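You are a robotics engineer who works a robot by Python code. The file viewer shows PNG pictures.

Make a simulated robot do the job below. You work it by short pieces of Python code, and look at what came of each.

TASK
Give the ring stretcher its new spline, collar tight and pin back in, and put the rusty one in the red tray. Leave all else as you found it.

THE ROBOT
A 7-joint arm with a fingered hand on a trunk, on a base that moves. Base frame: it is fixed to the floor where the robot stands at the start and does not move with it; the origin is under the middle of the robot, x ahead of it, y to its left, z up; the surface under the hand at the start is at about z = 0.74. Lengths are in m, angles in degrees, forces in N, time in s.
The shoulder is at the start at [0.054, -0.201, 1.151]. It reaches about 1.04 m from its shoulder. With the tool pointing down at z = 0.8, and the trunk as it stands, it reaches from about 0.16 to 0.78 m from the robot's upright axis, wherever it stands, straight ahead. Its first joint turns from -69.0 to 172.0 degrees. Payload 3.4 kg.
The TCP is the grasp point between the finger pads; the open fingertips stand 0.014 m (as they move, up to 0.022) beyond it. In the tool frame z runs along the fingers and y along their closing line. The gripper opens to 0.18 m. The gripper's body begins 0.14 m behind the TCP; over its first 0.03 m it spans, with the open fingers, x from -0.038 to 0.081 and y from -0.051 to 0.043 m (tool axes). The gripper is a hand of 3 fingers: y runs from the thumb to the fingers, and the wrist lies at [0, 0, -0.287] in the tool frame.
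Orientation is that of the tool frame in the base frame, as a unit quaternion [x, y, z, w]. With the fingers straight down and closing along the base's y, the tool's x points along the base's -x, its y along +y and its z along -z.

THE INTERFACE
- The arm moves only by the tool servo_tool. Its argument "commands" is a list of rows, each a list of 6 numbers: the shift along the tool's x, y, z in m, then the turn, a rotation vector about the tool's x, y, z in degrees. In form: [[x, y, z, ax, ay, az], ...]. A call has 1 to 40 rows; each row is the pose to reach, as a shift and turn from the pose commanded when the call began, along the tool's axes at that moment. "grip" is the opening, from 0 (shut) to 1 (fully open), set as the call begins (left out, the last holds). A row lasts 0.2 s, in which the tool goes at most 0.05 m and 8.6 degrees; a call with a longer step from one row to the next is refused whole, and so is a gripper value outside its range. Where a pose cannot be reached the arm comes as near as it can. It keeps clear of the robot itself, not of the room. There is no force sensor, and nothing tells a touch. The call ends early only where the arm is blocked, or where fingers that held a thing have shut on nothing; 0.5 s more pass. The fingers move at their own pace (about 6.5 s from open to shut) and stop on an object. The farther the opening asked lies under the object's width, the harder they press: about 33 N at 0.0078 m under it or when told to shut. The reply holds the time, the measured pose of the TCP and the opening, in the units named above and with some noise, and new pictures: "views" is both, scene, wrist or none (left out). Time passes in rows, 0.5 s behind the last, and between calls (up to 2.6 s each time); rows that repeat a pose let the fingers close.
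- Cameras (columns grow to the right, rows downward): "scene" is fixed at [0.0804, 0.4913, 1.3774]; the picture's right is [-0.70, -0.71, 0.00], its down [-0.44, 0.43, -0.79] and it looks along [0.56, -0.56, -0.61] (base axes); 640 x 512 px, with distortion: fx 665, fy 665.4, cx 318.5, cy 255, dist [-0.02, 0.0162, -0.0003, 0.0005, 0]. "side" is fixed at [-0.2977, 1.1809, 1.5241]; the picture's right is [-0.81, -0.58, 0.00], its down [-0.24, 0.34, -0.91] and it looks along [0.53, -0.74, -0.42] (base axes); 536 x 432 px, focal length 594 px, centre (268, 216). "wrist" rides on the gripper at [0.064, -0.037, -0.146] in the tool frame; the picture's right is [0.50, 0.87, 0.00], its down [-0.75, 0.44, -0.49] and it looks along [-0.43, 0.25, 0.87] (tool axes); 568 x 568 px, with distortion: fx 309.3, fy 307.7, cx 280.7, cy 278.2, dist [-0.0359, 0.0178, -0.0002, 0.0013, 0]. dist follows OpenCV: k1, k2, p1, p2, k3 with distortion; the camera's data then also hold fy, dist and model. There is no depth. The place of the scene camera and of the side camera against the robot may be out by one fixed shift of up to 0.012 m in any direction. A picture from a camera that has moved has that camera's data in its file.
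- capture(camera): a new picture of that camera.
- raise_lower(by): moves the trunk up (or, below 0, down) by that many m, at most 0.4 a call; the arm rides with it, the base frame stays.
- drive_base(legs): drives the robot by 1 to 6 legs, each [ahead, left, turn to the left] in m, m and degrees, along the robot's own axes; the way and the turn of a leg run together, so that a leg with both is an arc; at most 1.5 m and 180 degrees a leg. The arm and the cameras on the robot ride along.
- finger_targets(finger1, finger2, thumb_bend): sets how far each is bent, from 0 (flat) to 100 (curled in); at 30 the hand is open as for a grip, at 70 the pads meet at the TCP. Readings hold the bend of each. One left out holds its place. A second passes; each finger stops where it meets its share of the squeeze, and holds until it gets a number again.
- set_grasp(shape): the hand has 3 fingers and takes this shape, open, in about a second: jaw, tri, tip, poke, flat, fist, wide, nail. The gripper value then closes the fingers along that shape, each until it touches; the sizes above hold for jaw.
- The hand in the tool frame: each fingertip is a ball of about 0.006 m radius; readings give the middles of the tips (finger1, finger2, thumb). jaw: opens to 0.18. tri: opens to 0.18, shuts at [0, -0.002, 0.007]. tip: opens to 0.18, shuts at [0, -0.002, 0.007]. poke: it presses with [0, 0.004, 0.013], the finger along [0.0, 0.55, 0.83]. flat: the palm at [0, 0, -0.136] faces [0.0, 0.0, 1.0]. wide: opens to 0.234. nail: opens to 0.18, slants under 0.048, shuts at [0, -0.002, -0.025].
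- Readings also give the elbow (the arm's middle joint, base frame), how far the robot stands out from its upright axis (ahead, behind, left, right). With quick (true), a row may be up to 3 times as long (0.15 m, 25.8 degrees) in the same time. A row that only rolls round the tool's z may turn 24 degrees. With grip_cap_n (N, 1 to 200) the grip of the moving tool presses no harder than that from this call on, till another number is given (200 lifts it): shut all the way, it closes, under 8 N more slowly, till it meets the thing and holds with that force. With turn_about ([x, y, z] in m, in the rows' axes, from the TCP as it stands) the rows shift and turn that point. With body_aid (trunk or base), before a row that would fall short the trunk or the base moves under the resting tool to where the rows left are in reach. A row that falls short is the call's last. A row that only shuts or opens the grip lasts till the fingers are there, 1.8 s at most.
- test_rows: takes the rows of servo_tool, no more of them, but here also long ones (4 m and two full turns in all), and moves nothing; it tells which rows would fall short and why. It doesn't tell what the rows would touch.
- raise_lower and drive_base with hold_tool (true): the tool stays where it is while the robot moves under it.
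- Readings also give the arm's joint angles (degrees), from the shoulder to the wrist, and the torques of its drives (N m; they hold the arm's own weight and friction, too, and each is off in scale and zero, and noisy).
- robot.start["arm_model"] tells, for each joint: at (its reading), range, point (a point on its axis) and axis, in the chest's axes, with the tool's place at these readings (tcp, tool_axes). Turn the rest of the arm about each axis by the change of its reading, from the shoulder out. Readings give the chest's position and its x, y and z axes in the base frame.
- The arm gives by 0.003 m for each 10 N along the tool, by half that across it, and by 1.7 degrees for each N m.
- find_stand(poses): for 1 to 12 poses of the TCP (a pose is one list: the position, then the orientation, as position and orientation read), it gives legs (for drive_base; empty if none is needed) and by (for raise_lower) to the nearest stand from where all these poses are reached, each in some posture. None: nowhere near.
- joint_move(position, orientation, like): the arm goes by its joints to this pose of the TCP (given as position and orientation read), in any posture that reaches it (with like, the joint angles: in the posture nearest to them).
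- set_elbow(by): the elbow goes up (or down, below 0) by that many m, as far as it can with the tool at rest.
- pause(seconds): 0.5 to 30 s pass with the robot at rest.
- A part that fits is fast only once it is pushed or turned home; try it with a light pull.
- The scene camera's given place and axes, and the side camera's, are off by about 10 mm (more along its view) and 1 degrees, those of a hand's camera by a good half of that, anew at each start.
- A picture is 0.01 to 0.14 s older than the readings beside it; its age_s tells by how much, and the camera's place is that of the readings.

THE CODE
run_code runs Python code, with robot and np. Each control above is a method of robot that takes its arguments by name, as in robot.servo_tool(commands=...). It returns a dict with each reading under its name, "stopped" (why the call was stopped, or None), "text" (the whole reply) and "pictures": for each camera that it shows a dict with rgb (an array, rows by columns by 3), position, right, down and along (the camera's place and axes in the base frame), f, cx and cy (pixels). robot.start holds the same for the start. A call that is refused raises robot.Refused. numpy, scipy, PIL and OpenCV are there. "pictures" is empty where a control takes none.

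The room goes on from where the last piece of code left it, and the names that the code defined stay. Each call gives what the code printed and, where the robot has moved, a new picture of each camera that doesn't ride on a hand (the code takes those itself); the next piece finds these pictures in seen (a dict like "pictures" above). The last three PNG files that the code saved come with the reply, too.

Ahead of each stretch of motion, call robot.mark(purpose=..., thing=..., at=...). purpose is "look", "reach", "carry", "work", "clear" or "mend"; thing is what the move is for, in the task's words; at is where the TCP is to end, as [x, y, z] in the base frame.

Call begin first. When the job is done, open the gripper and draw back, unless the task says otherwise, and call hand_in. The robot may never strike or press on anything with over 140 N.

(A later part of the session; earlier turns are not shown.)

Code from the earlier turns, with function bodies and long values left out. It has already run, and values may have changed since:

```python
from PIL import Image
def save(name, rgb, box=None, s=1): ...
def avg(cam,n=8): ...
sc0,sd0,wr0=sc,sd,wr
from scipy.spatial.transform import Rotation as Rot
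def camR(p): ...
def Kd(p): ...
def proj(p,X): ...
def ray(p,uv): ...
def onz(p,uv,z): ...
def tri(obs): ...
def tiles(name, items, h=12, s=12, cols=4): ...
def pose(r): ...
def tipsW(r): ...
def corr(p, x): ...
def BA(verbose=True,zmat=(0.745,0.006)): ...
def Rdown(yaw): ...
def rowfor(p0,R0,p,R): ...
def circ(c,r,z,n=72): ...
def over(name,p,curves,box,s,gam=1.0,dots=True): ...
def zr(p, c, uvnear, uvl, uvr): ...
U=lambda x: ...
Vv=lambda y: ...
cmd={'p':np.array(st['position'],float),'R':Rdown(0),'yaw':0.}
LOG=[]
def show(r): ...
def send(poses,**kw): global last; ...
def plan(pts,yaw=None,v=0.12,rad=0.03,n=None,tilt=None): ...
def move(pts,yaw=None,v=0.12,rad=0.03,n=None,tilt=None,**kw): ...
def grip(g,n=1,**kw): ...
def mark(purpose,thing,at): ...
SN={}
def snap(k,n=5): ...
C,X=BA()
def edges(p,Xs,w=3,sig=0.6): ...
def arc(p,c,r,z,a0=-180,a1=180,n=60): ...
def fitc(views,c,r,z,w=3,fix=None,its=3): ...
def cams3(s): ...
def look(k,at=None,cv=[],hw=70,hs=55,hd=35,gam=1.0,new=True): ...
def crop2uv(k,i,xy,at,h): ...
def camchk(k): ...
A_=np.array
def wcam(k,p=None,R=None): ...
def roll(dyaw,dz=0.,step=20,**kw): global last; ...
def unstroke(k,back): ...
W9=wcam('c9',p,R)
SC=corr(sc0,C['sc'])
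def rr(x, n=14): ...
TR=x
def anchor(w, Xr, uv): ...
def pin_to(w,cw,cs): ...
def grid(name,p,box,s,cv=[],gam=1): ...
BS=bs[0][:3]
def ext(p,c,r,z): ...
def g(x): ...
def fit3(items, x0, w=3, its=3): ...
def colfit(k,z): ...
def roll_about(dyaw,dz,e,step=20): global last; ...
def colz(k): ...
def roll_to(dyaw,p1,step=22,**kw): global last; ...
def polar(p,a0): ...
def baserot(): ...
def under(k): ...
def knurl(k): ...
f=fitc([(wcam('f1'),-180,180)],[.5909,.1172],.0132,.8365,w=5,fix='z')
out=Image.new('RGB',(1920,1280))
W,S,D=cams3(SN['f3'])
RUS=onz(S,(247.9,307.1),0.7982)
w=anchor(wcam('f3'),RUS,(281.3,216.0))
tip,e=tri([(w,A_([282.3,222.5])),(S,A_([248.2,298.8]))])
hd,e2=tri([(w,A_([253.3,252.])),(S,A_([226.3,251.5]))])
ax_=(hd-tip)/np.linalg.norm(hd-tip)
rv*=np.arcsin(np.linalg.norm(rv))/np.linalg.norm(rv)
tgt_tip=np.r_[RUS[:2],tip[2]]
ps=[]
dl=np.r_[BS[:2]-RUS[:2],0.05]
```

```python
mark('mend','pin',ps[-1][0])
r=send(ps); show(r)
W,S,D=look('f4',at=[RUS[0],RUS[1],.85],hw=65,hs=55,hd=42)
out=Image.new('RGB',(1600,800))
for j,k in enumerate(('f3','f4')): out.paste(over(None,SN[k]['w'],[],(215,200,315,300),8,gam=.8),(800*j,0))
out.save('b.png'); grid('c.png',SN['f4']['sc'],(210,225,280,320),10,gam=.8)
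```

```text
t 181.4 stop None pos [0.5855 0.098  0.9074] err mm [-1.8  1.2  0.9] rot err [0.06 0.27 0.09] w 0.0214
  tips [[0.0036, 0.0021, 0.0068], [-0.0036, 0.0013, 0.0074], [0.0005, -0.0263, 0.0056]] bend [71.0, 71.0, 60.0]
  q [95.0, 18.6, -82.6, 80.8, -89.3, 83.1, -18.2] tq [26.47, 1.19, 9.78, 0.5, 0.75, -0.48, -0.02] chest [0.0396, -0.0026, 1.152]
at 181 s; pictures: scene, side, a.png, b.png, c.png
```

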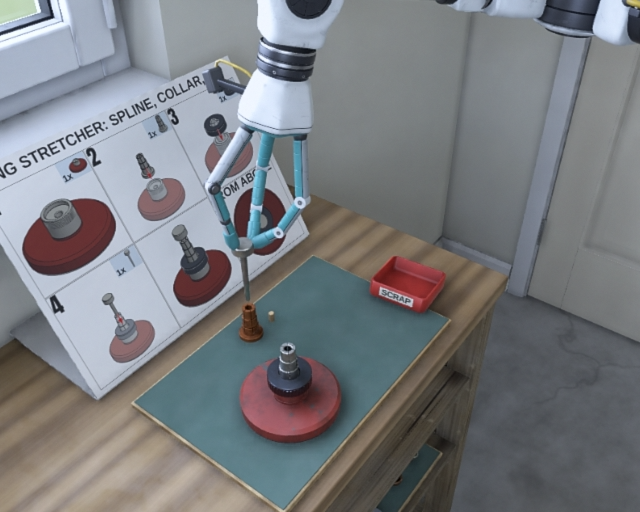

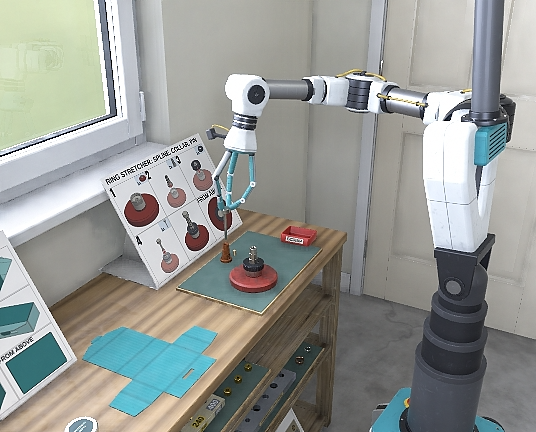

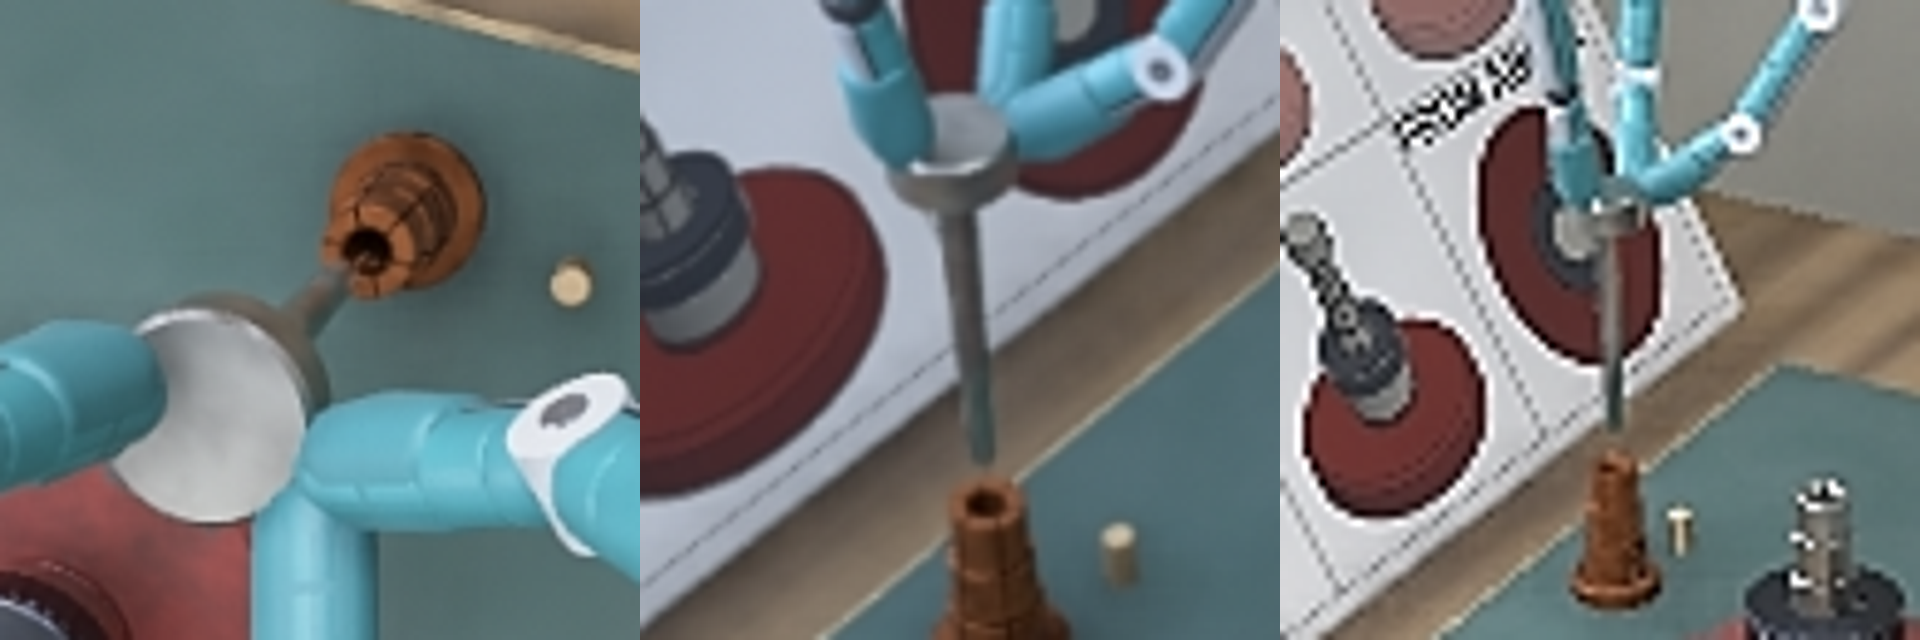

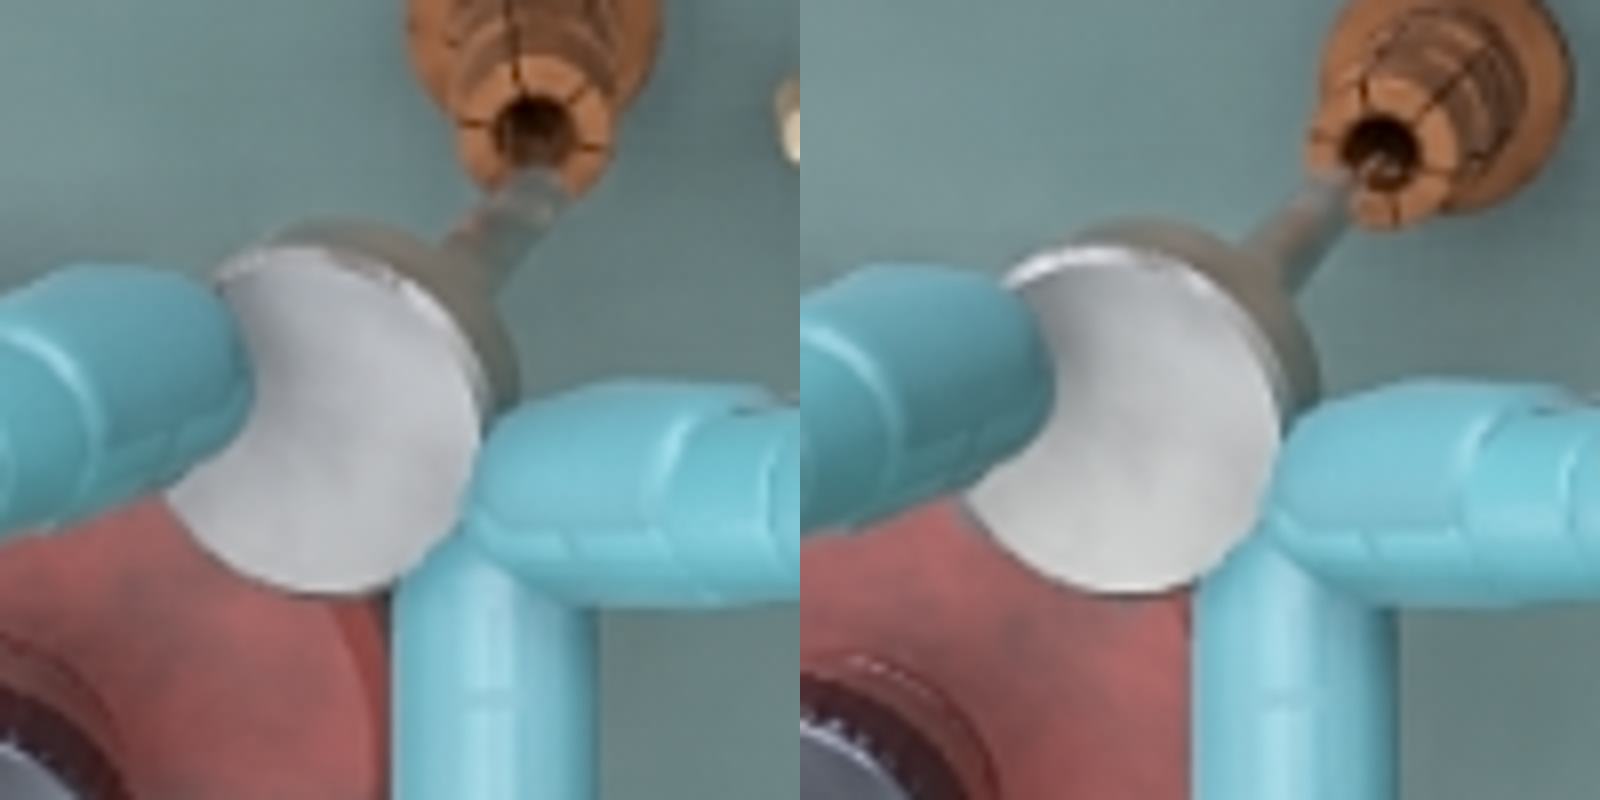

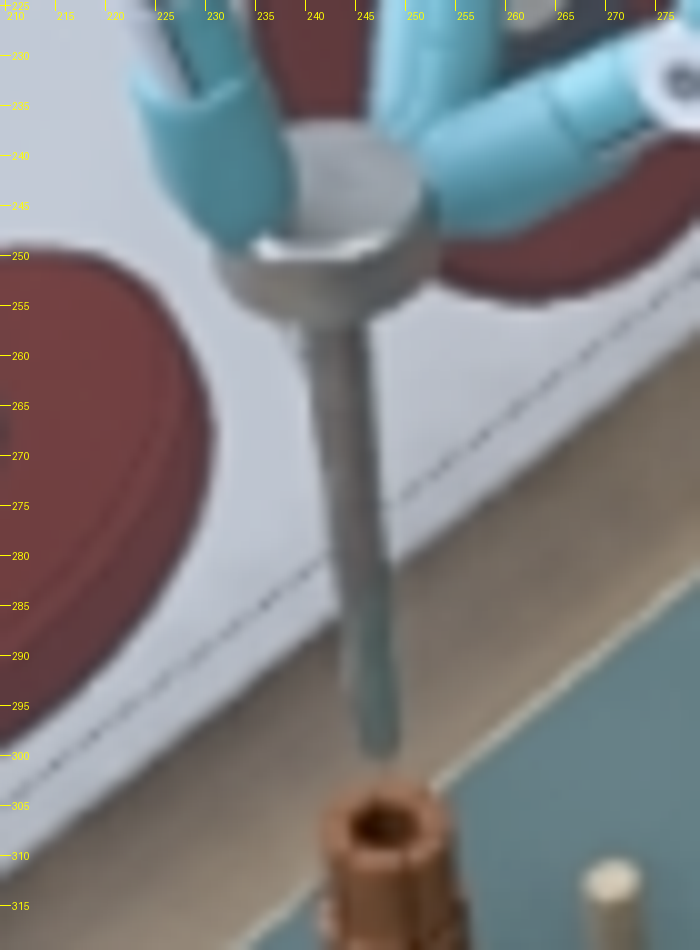

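```python
TOP=fitc([(S,-180,180)],BS,.0045,.8414,w=3,fix='z')[0][:3]; print(TOP)
p0=cmd['p'].copy(); dl=np.r_[TOP[:2]-RUS[:2],0]
def shift(pts,n,rad=0.02,**kw):
    ps,_=plan(pts,n=n,rad=rad); R=cmd['R']; r=send([(p,R) for p,_ in ps],**kw); show(r); return r
mark('carry','pin',p0+dl+[0,0,-0.0375])
r=shift([p0+dl*0.1+[0,0,0.035],p0+dl*0.6+[0,0,0.052],p0+dl+[0,0,0.050],p0+dl+[0,0,0.041]],n=14)
W,S,D=look('f5',at=TOP+[0,0,.04],hw=65,hs=60,hd=42)
tiles('b.png',[(p,proj(p,TOP)[0],'') for p in (W,S,D)],h=16,s=14,cols=3)
grid('c.png',W,(215,200,315,300),10,gam=.8)
```

```text
[0.47   0.1538 0.8414]
t 184.8 stop None pos [0.4666 0.1377 0.9493] err mm [-1.2  1.6  1.8] rot err [0.06 0.27 0.09] w 0.0214
  tips [[0.0036, 0.0021, 0.0068], [-0.0036, 0.0013, 0.0074], [0.0005, -0.0263, 0.0056]] bend [71.0, 71.0, 60.0]
  q [99.6, 16.6, -81.7, 98.0, -87.3, 84.7, 1.8] tq [23.91, 1.75, 9.37, -0.83, 0.71, -0.31, -0.07] chest [0.0391, -0.0021, 1.152]
at 185 s; pictures: scene, side, a.png, b.png, c.png
```

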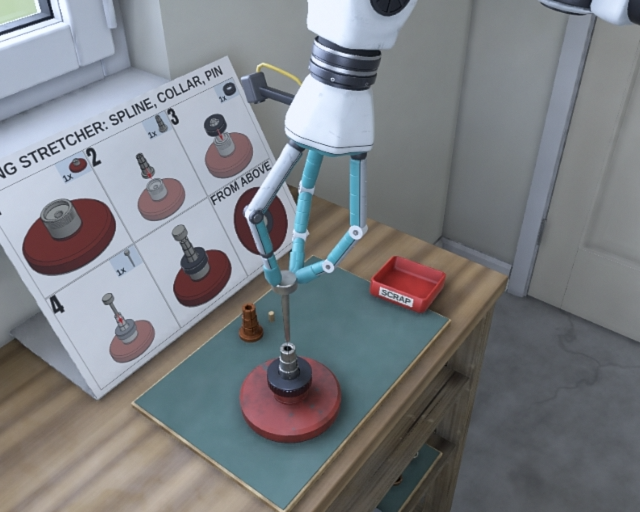

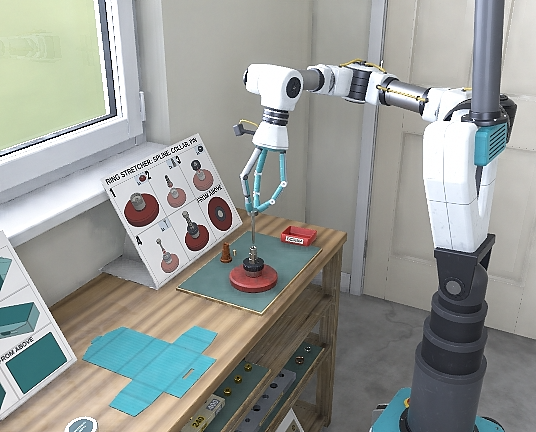

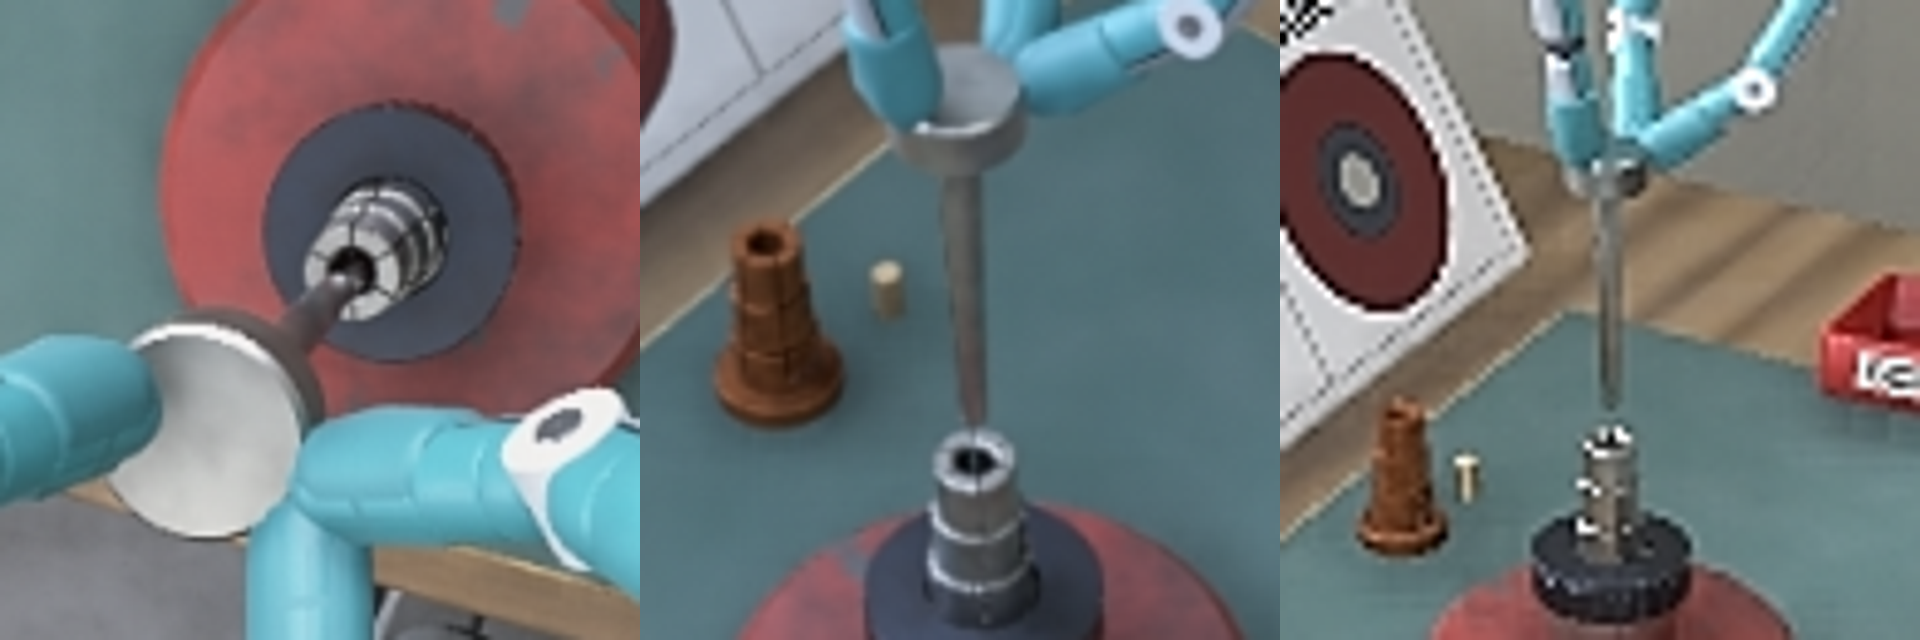

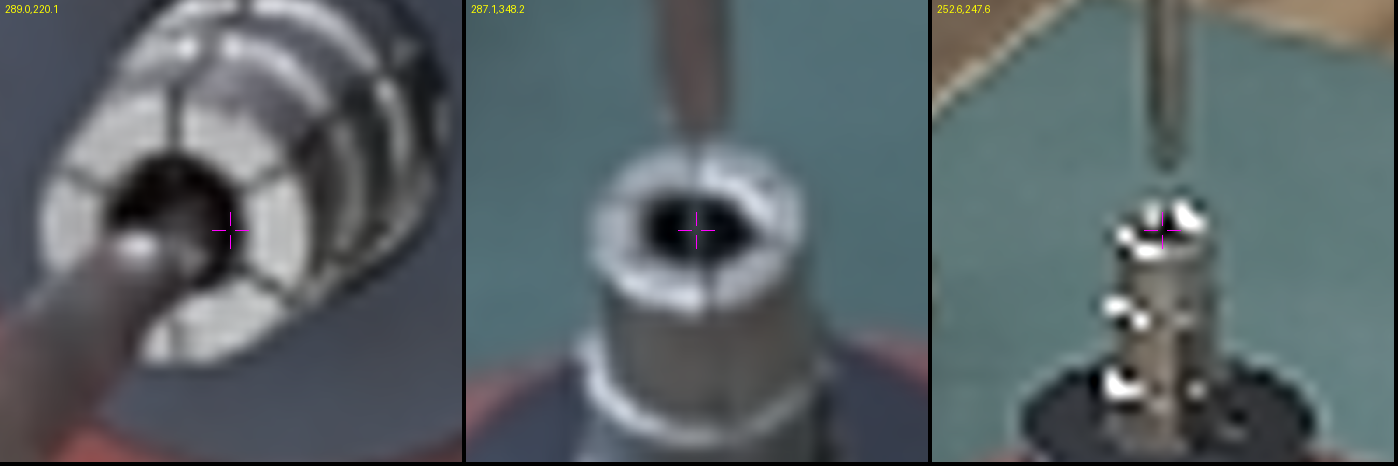

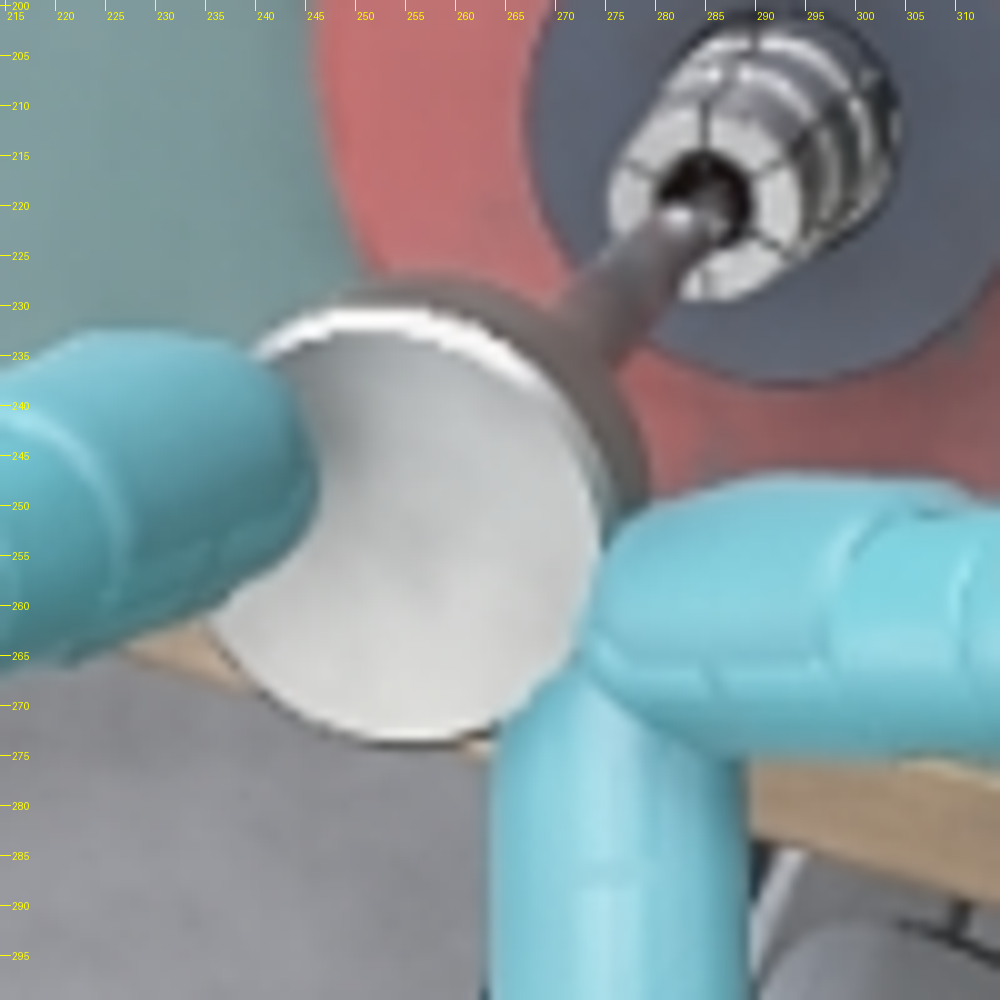

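```python
w=anchor(wcam('f5'),TOP,(285.1,219.6))
tip,e=tri([(w,A_([282.9,222.3])),(S,A_([287.1,340.2]))]); hd,e2=tri([(w,A_([253.3,252.])),(S,crop2uv('f5',1,(956,90),TOP+[0,0,.04],60))])
print((tip-TOP)*1000,e,(hd-TOP)*1000,e2,hd)
d=np.r_[(TOP-tip)[:2],0]; d2=np.r_[(TOP-(hd*.6+tip*.4))[:2],0]
assert abs(d).max()<0.003 and abs(d2).max()<0.004
p0=cmd['p'].copy(); zfin=p0[2]-(hd[2]-0.8633); print(zfin)
r=shift([p0+d-[0,0,.007],p0+d-[0,0,.020],np.r_[(p0+d2)[:2],zfin+0.018]],n=9,rad=.003)
W,S,D=look('f6',at=TOP+[0,0,.01],hw=65,hs=50,hd=36)
```

```text
[ 0.07200691 -0.48025742 12.28250825] [array([0.1, 0.1]), array([-0.1,  0. ])] [  0.28904213  -0.49597445 102.22813447] [array([0., 0.]), array([-0.,  0.])] [0.47028904 0.15330403 0.94362813]
0.8672128968110655
t 187.0 stop None pos [0.4663 0.1391 0.8858] err mm [-1.3  2.5  0.6] rot err [0.07 0.38 0.11] w 0.0214
  tips [[0.0036, 0.0021, 0.0068], [-0.0036, 0.0013, 0.0074], [0.0005, -0.0263, 0.0056]] bend [71.0, 71.0, 60.0]
  q [94.7, 16.9, -85.2, 99.1, -92.6, 80.6, 2.0] tq [24.02, 1.01, 9.76, -0.42, 0.6, -0.55, -0.07] chest [0.0391, -0.0022, 1.152]
at 187 s; pictures: scene, side, a.png
```

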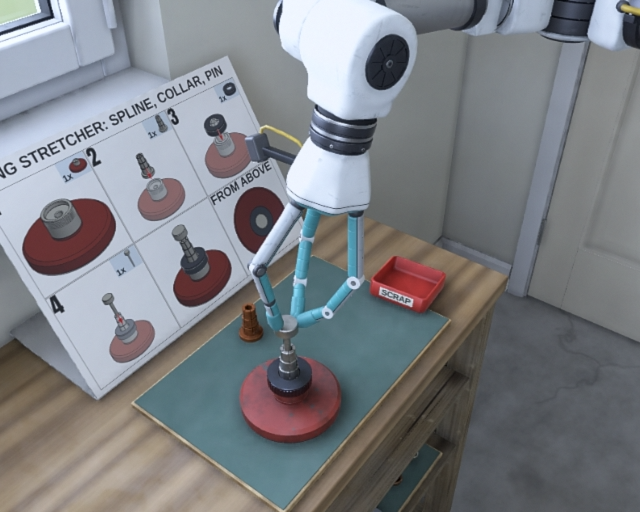

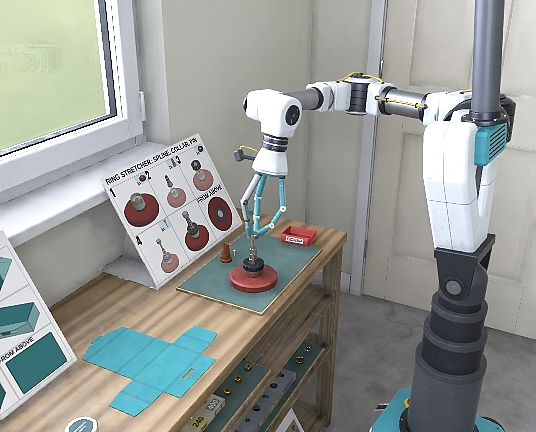

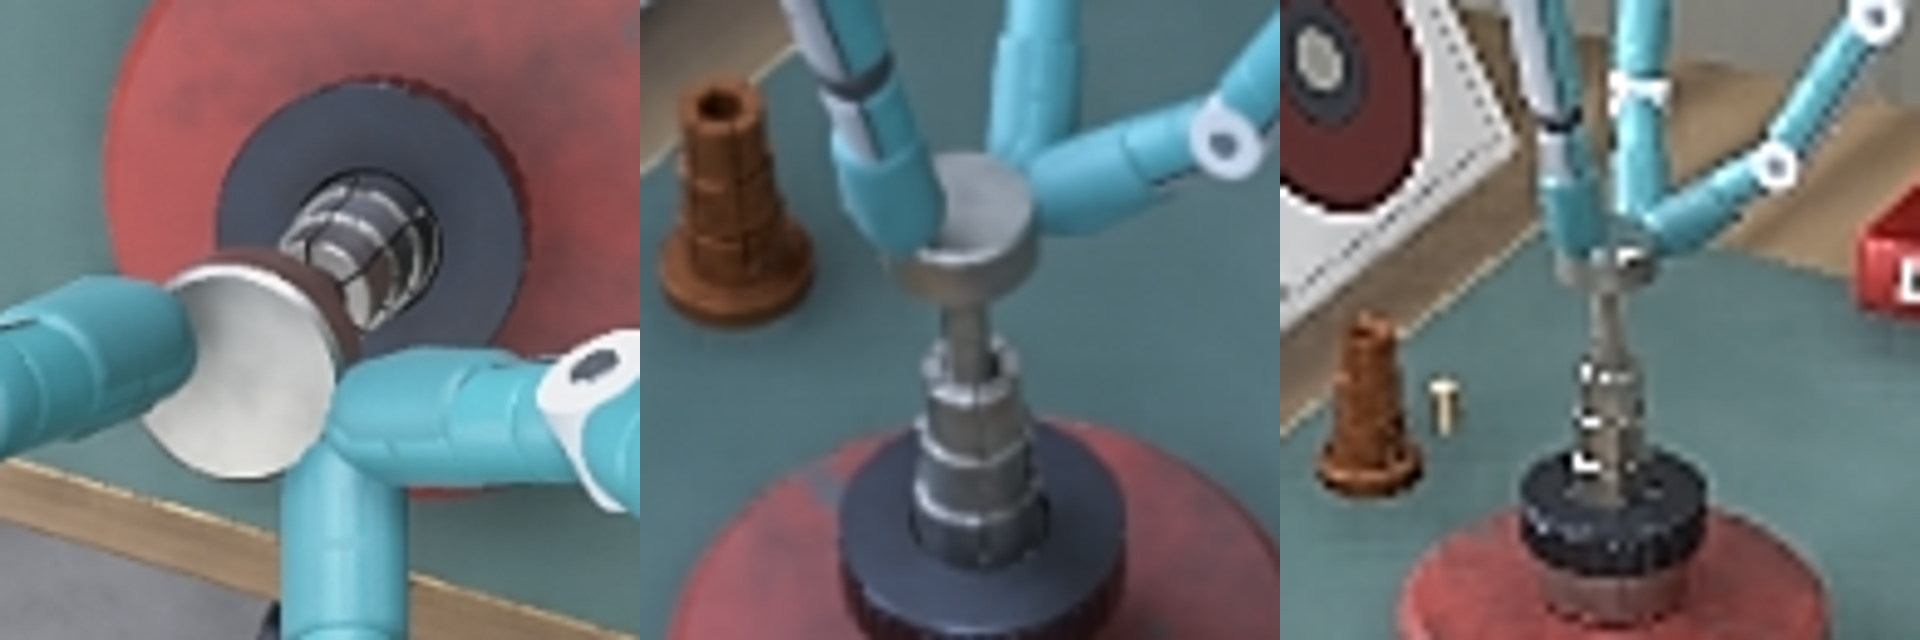

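```python
r=shift([np.r_[cmd['p'][:2]+[0,-.0002],zfin-0.002]],n=4)
snap('f7')
mark('clear','pin',[0.469,0.14,0.90])
r=grip(0.35)
W,S,D=look('f8',at=TOP+[0,0,.01],hw=65,hs=50,hd=36)
for k in ('h1','f8'): print(k,fitc([(cams3(SN[k])[1],-180,180)],[.4692,.1539],.013,.8633,fix='x'))
```

```text
t 188.0 stop None pos [0.467  0.138  0.8676] err mm [-0.6  1.6  2.4] rot err [0.18 0.37 0.11] w 0.0215
  tips [[0.0036, 0.0021, 0.0068], [-0.0036, 0.0013, 0.0074], [0.0005, -0.0263, 0.0056]] bend [71.0, 71.0, 60.0]
  q [93.2, 17.1, -86.2, 99.2, -94.2, 79.3, 1.9] tq [22.72, 0.4, 8.61, -0.08, 0.39, -0.48, 0.02] chest [0.0385, -0.0025, 1.1528]
t 189.2 stop None pos [0.4662 0.1387 0.8658] err mm [-1.4  2.3  0.6] rot err [-0.08  0.04  0.18] w 0.0645
  tips [[0.0335, 0.0197, 0.0068], [-0.0333, 0.0188, 0.0067], [0.0004, -0.0391, 0.0062]] bend [56.0, 56.0, 56.0]
  q [93.3, 16.9, -86.4, 99.3, -94.5, 79.4, 2.1] tq [24.64, 0.06, 9.53, -0.08, 0.7, -0.3, -0.05] chest [0.0386, -0.0024, 1.1527]
h1 (array([0.4692, 0.1534, 0.8628, 0.0133]), 0.15, 60)
f8 (array([0.4692, 0.1545, 0.8634, 0.0132]), 0.1, 60)
at 189 s; pictures: scene, side, a.png
```

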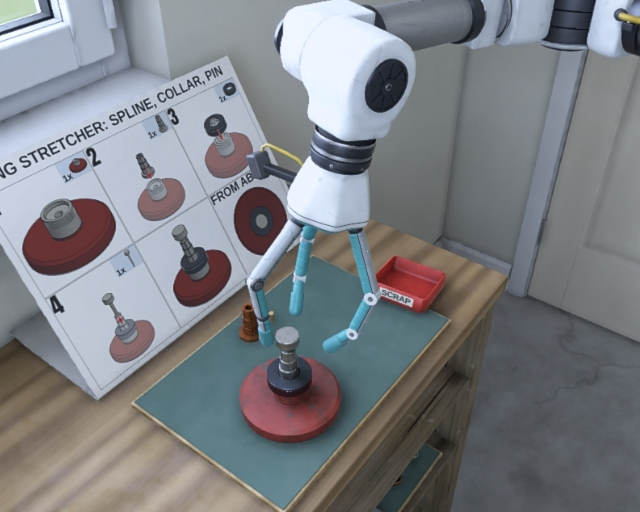

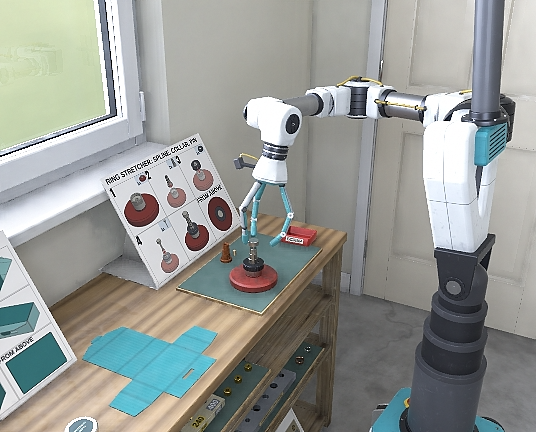

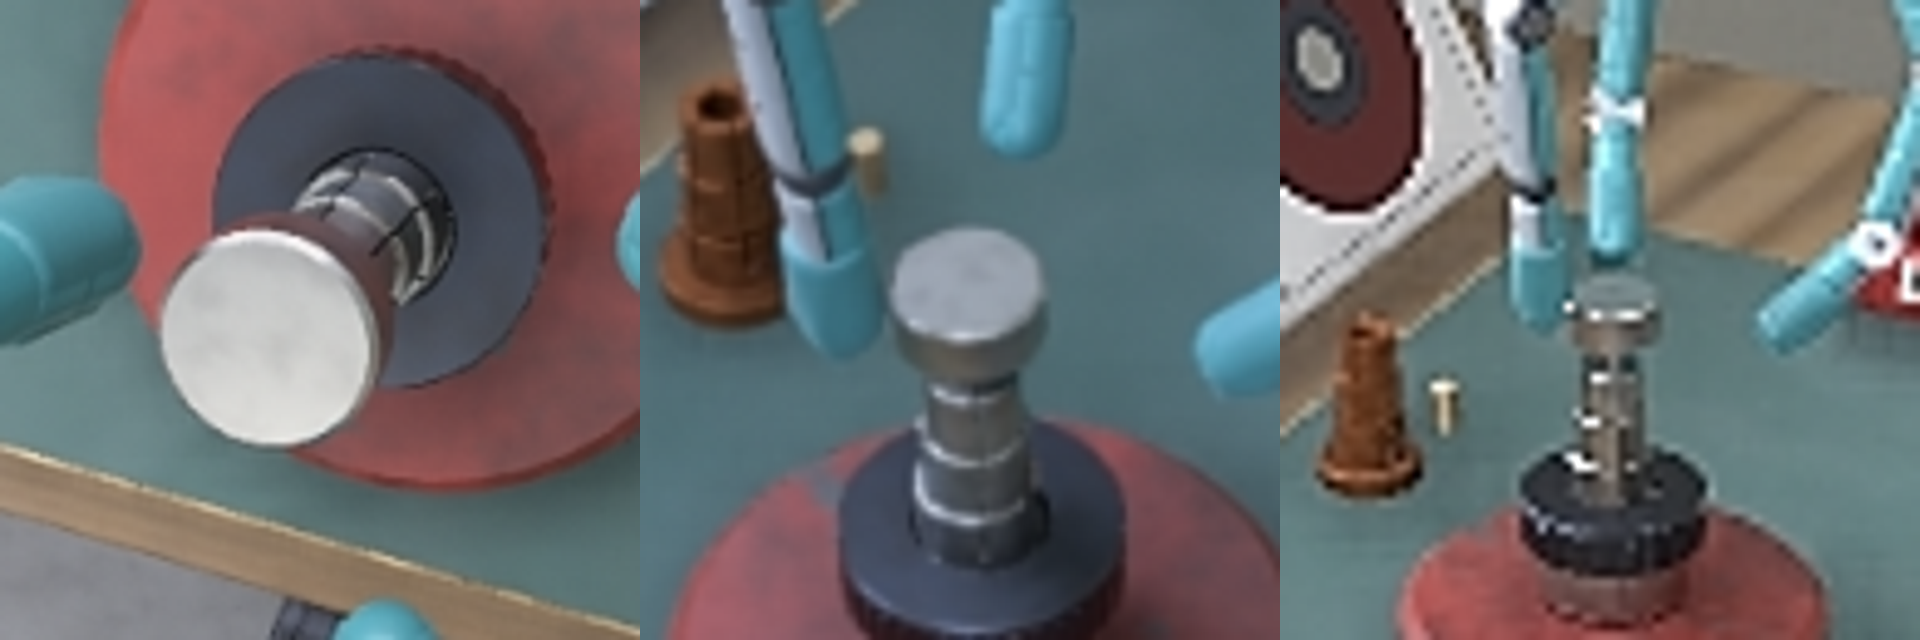

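```python
r=shift([cmd['p']+[0.002,0.002,0.036]],n=4)
mark('reach','rusty spline',[0.5894,0.1145,0.798])
ps,_=plan([[0.53,0.128,0.905],[0.5918,0.1152,0.885],[0.5918,0.1152,0.826]],n=12,rad=.03)
Ra=cmd['R']; rv=(Rdown(170)*Ra.inv()).as_rotvec()
ps=[(p,Rot.from_rotvec(rv*(lambda t:t*t*(3-2*t))(min(1,(i+1)/10)))*Ra) for i,(p,_) in enumerate(ps)]
r=send(ps,grip=0.2); cmd['yaw']=170; show(r)
W,S,D=look('s0',at=RUS-[0,0,.015],hw=70,hs=50,hd=35); camchk('s0')
w=wcam('s0'); print(fitc([(w,-180,180)],[.5908,.114],.0045,.797,fix='z',w=4))
```

```text
t 190.5 stop None pos [0.4677 0.1388 0.9005] err mm [-1.9  0.4 -0.7] rot err [-0.08  0.04  0.18] w 0.0638
  tips [[0.0335, 0.0197, 0.0068], [-0.0333, 0.0188, 0.0067], [0.0004, -0.0375, 0.0071]] bend [56.0, 56.0, 56.0]
  q [95.8, 16.6, -84.3, 98.8, -91.7, 81.8, 2.0] tq [24.35, 0.6, 9.62, -0.72, 0.73, -0.23, -0.07] chest [0.0386, -0.0024, 1.1527]
t 193.3 stop None pos [0.5903 0.1162 0.827 ] err mm [-1.5  1.   1. ] rot err [0.12 0.1  0.02] w 0.0368
  tips [[0.021, 0.0119, 0.0073], [-0.0212, 0.0126, 0.0074], [-0.0003, -0.0244, 0.0063]] bend [62.0, 62.0, 61.0]
  q [93.7, 5.8, -90.9, 66.0, -92.3, 87.6, -19.7] tq [26.81, 1.26, 8.3, -0.58, 0.5, -0.24, -0.09] chest [0.0404, -0.0025, 1.1533]
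s0 [  0.8  -6.4 162.3] [  2.2  -7.8 162.7]
(array([0.5901, 0.1131, 0.797 , 0.0046]), 0.09, 60)
at 193 s; pictures: scene, side, a.png
```

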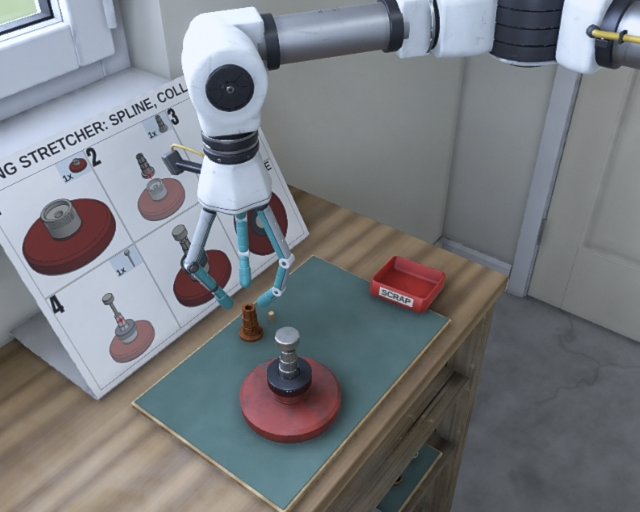

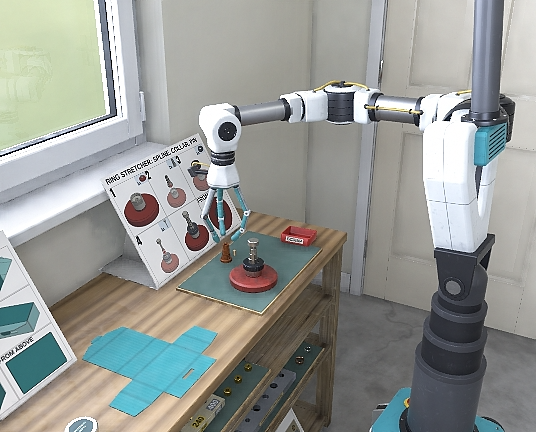

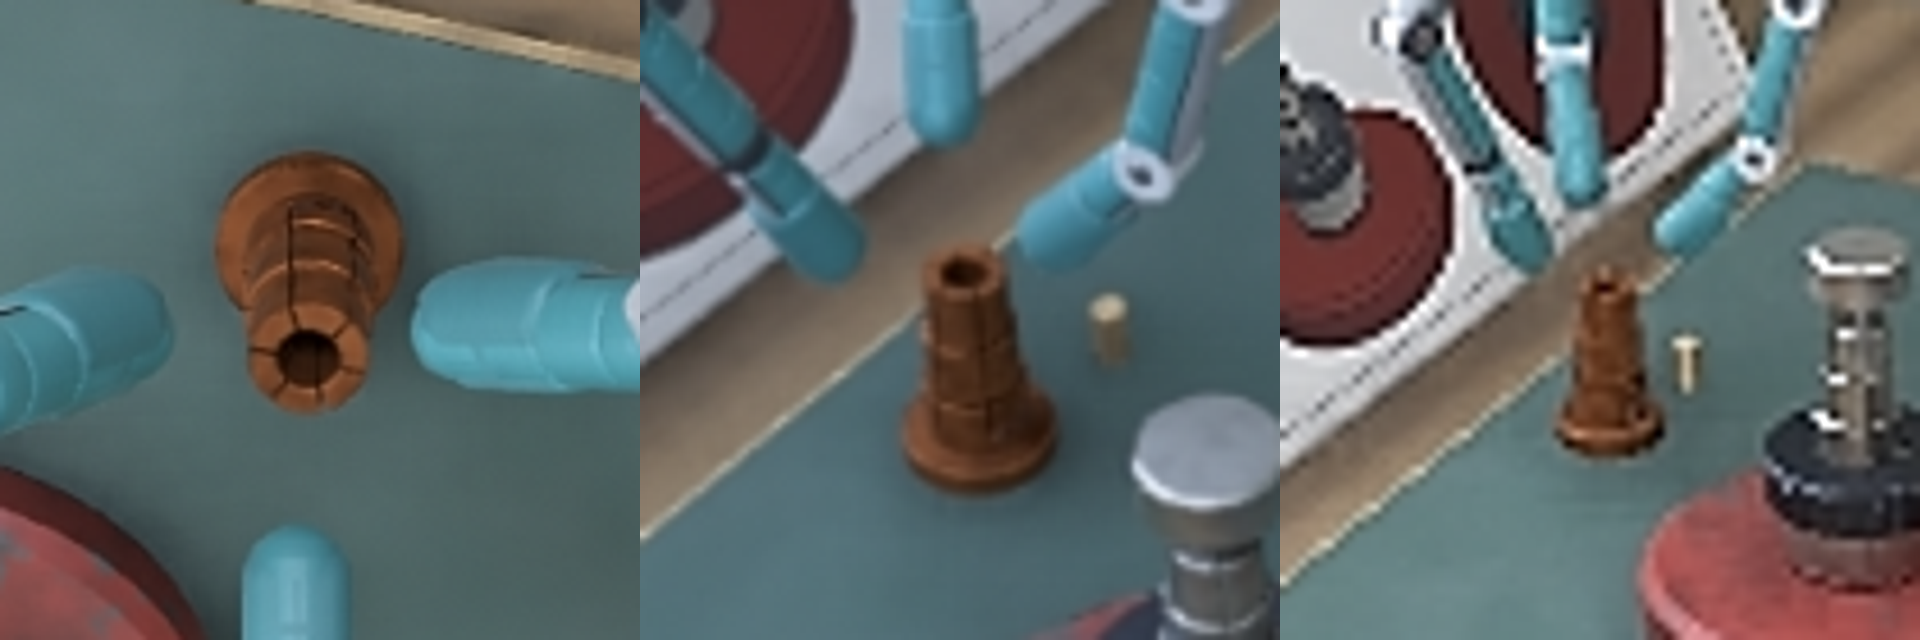

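```python
r=move([[0.5913,0.1143,0.7968]],n=4)
W,S,D=look('s1',at=RUS-[0,0,.02],hw=70,hs=50,hd=35); Image.open('a.png').save('b.png')
f=fitc([(wcam('s1'),-180,180)],[.5901,.1131],.0045,.7976,fix='z',w=4); print(f)
if f[1]<.3 and f[2]>=55 and np.linalg.norm(f[0][:2]-cmd['p'][:2]-[-.0012,-.001])<0.0016 and r['position'][2]-cmd['p'][2]<0.0035:
    r=grip(0.0,grip_cap_n=15)
    W,S,D=look('s2',at=RUS-[0,0,.02],hw=70,hs=50,hd=35)
# the tray's floor, from the corners seen at the start and on the way
W0=corr(wr0,C['wr'])
def cu(p_,h,xy,i):
    u,v=proj(p_,TR[:3])[0].astype(int); s=300/h; return A_([(xy[0]-600*i+.5)/s-.5+u-h,(xy[1]+.5)/s-.5+v-h])
print(tri([(W0,cu(W0,60,(133,378),0)),(SC,cu(SC,45,(816,255),1)),(W9,cu(W9,70,(1700,283),2))]))
print(tri([(W0,cu(W0,60,(192,95),0)),(W9,cu(W9,70,(1357,313),2))]))
```

```text
t 194.6 stop None pos [0.5895 0.115  0.7971] err mm [-1.8  0.7  0.3] rot err [0.12 0.1  0.02] w 0.0368
  tips [[0.021, 0.0119, 0.0073], [-0.0212, 0.0126, 0.0074], [-0.0003, -0.0244, 0.0063]] bend [62.0, 62.0, 61.0]
  q [91.5, 5.8, -92.0, 65.6, -93.7, 85.4, -20.0] tq [26.93, -0.23, 8.61, -0.27, 0.61, -0.27, -0.02] chest [0.0403, -0.0025, 1.1533]
(array([0.5899, 0.1142, 0.7976, 0.0046]), 0.11, 60)
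t 196.1 stop None pos [0.5895 0.1151 0.7968] err mm [-1.8  0.8  0. ] rot err [ 0.11 -0.01  0.02] w 0.0158
  tips [[0.01, 0.0046, 0.0072], [-0.0103, 0.0057, 0.007], [-0.0007, -0.0125, 0.0056]] bend [68.0, 67.0, 66.0]
  q [91.5, 5.8, -92.0, 65.6, -93.7, 85.4, -20.0] tq [26.87, 0.2, 8.41, -0.35, 0.74, -0.21, 0.01] chest [0.0404, -0.0025, 1.1533]
(array([ 0.54388627, -0.127145  ,  0.74759832]), [array([-0.3, -0.2]), array([-1. ,  0.1]), array([-1.2,  0.6])])
(array([ 0.47660493, -0.14550167,  0.74584847]), [array([ 1.2, -1.6]), array([2.2, 0.8])])
at 196 s; pictures: scene, side, b.png, a.png
```

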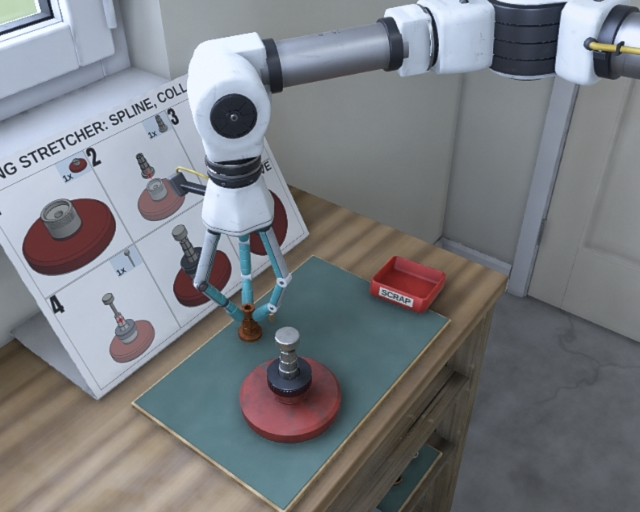

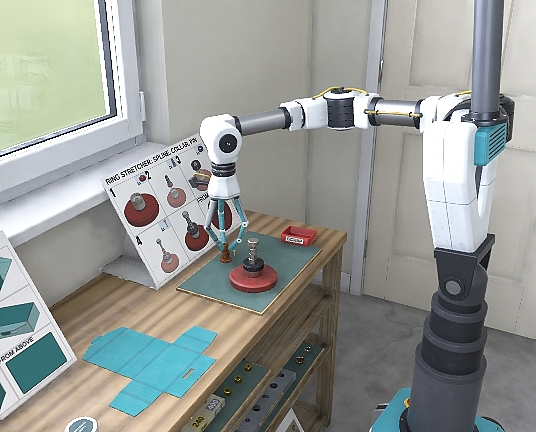

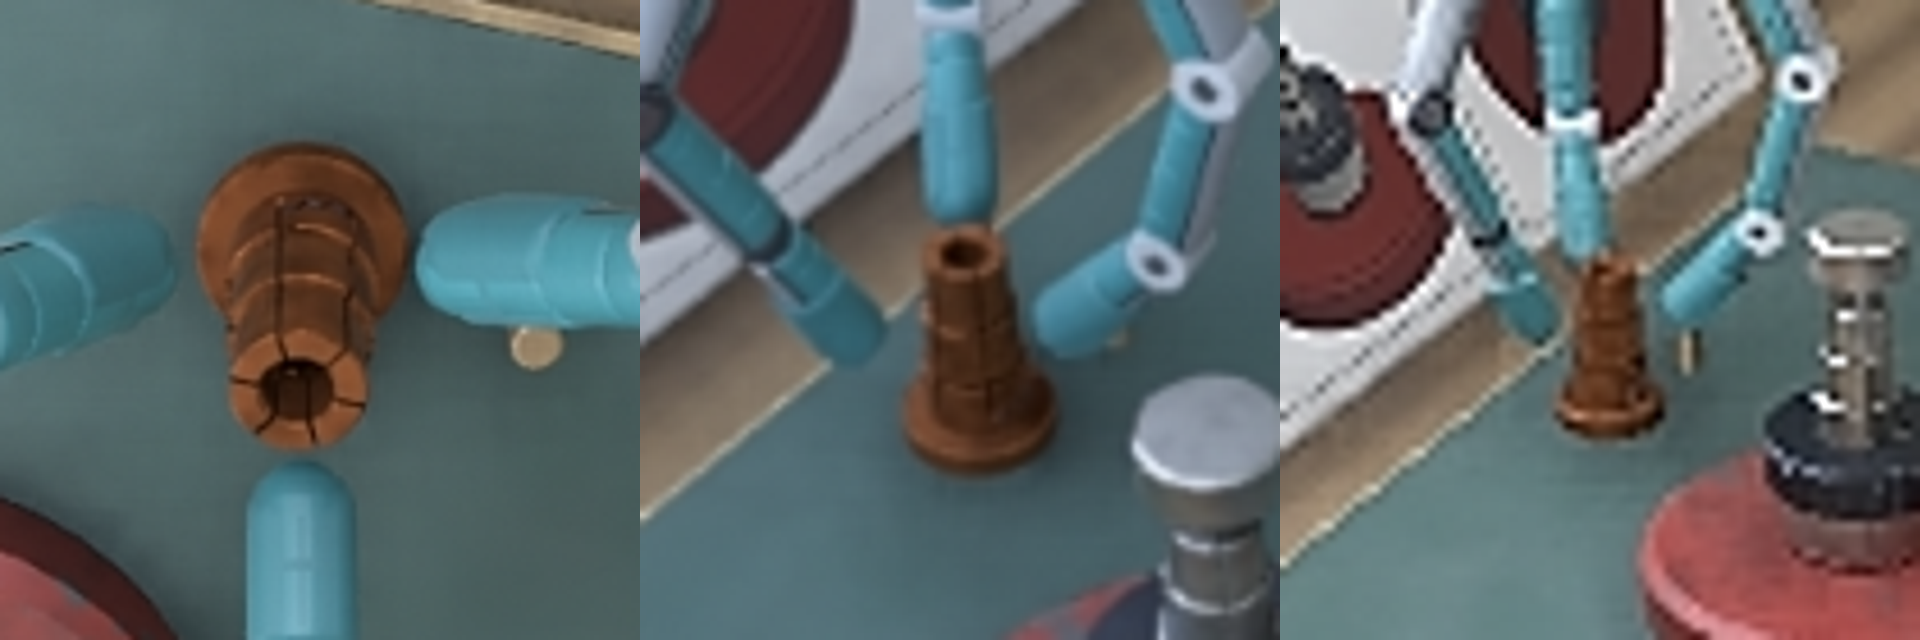

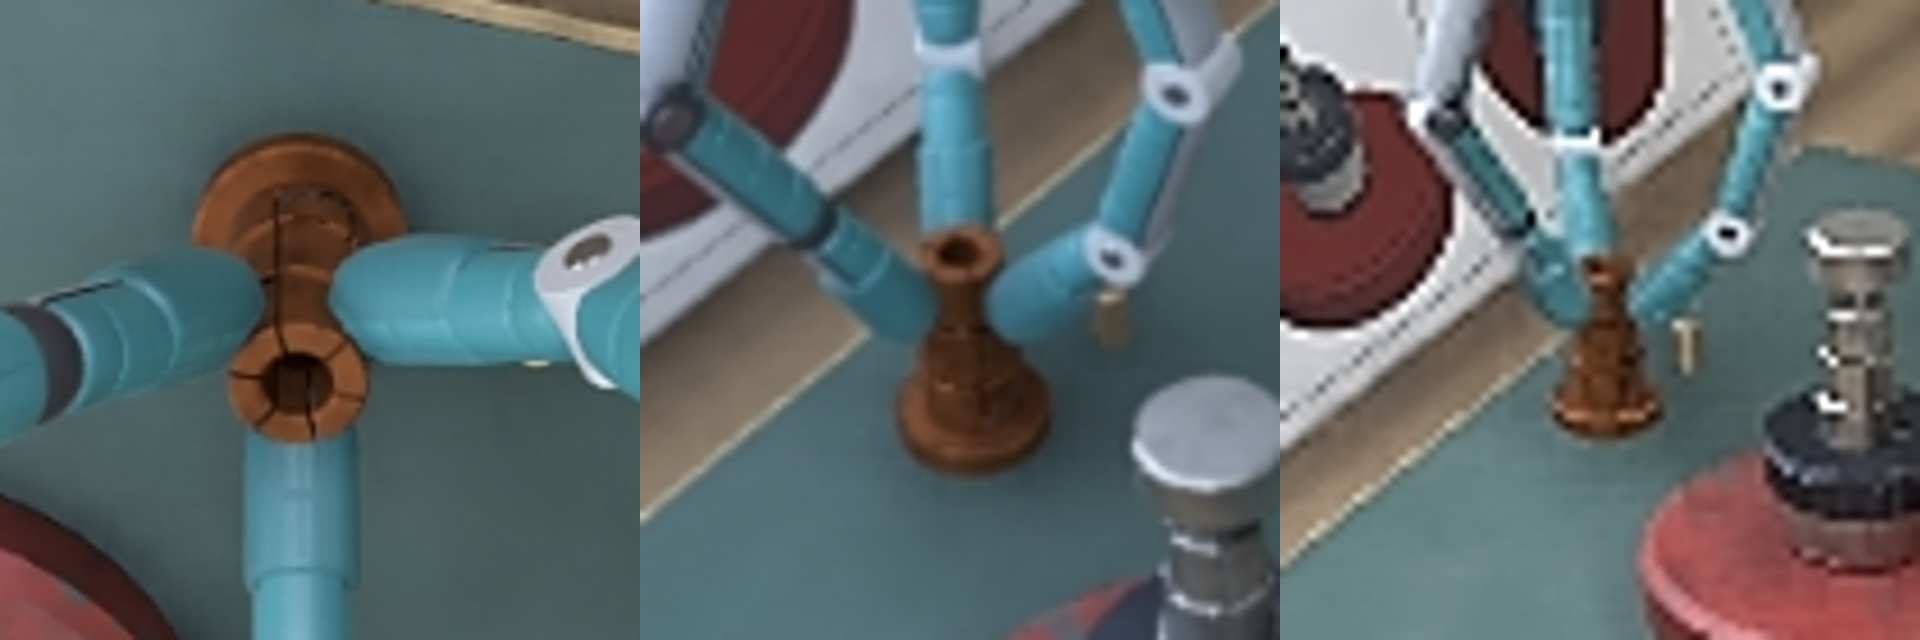

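```python
mark('carry','rusty spline',[0.505,-0.118,0.798])
r=move([[0.5913,0.1143,0.852],[0.509,-0.122,0.862],[0.5074,-0.1198,0.808]],tilt=[7.2,2.0],n=15,rad=0.03)
W,S,D=look('s3',at=[.504,-.11,.77],hw=110,hs=50,hd=32)
```

```text
t 199.5 stop None pos [ 0.507  -0.1173  0.8101] err mm [-0.4  2.5  2.1] rot err [ 0.12  0.13 -0.11] w 0.0157
  tips [[0.0103, 0.0063, 0.0071], [-0.0103, 0.0057, 0.007], [-0.0006, -0.0107, 0.0059]] bend [68.0, 67.0, 66.0]
  q [89.0, 46.9, -88.7, 101.8, -90.3, 82.3, -25.4] tq [22.1, 1.53, 9.36, 0.2, 0.78, -0.28, -0.06] chest [0.0385, -0.0051, 1.1516]
at 200 s; pictures: scene, side, a.png
```

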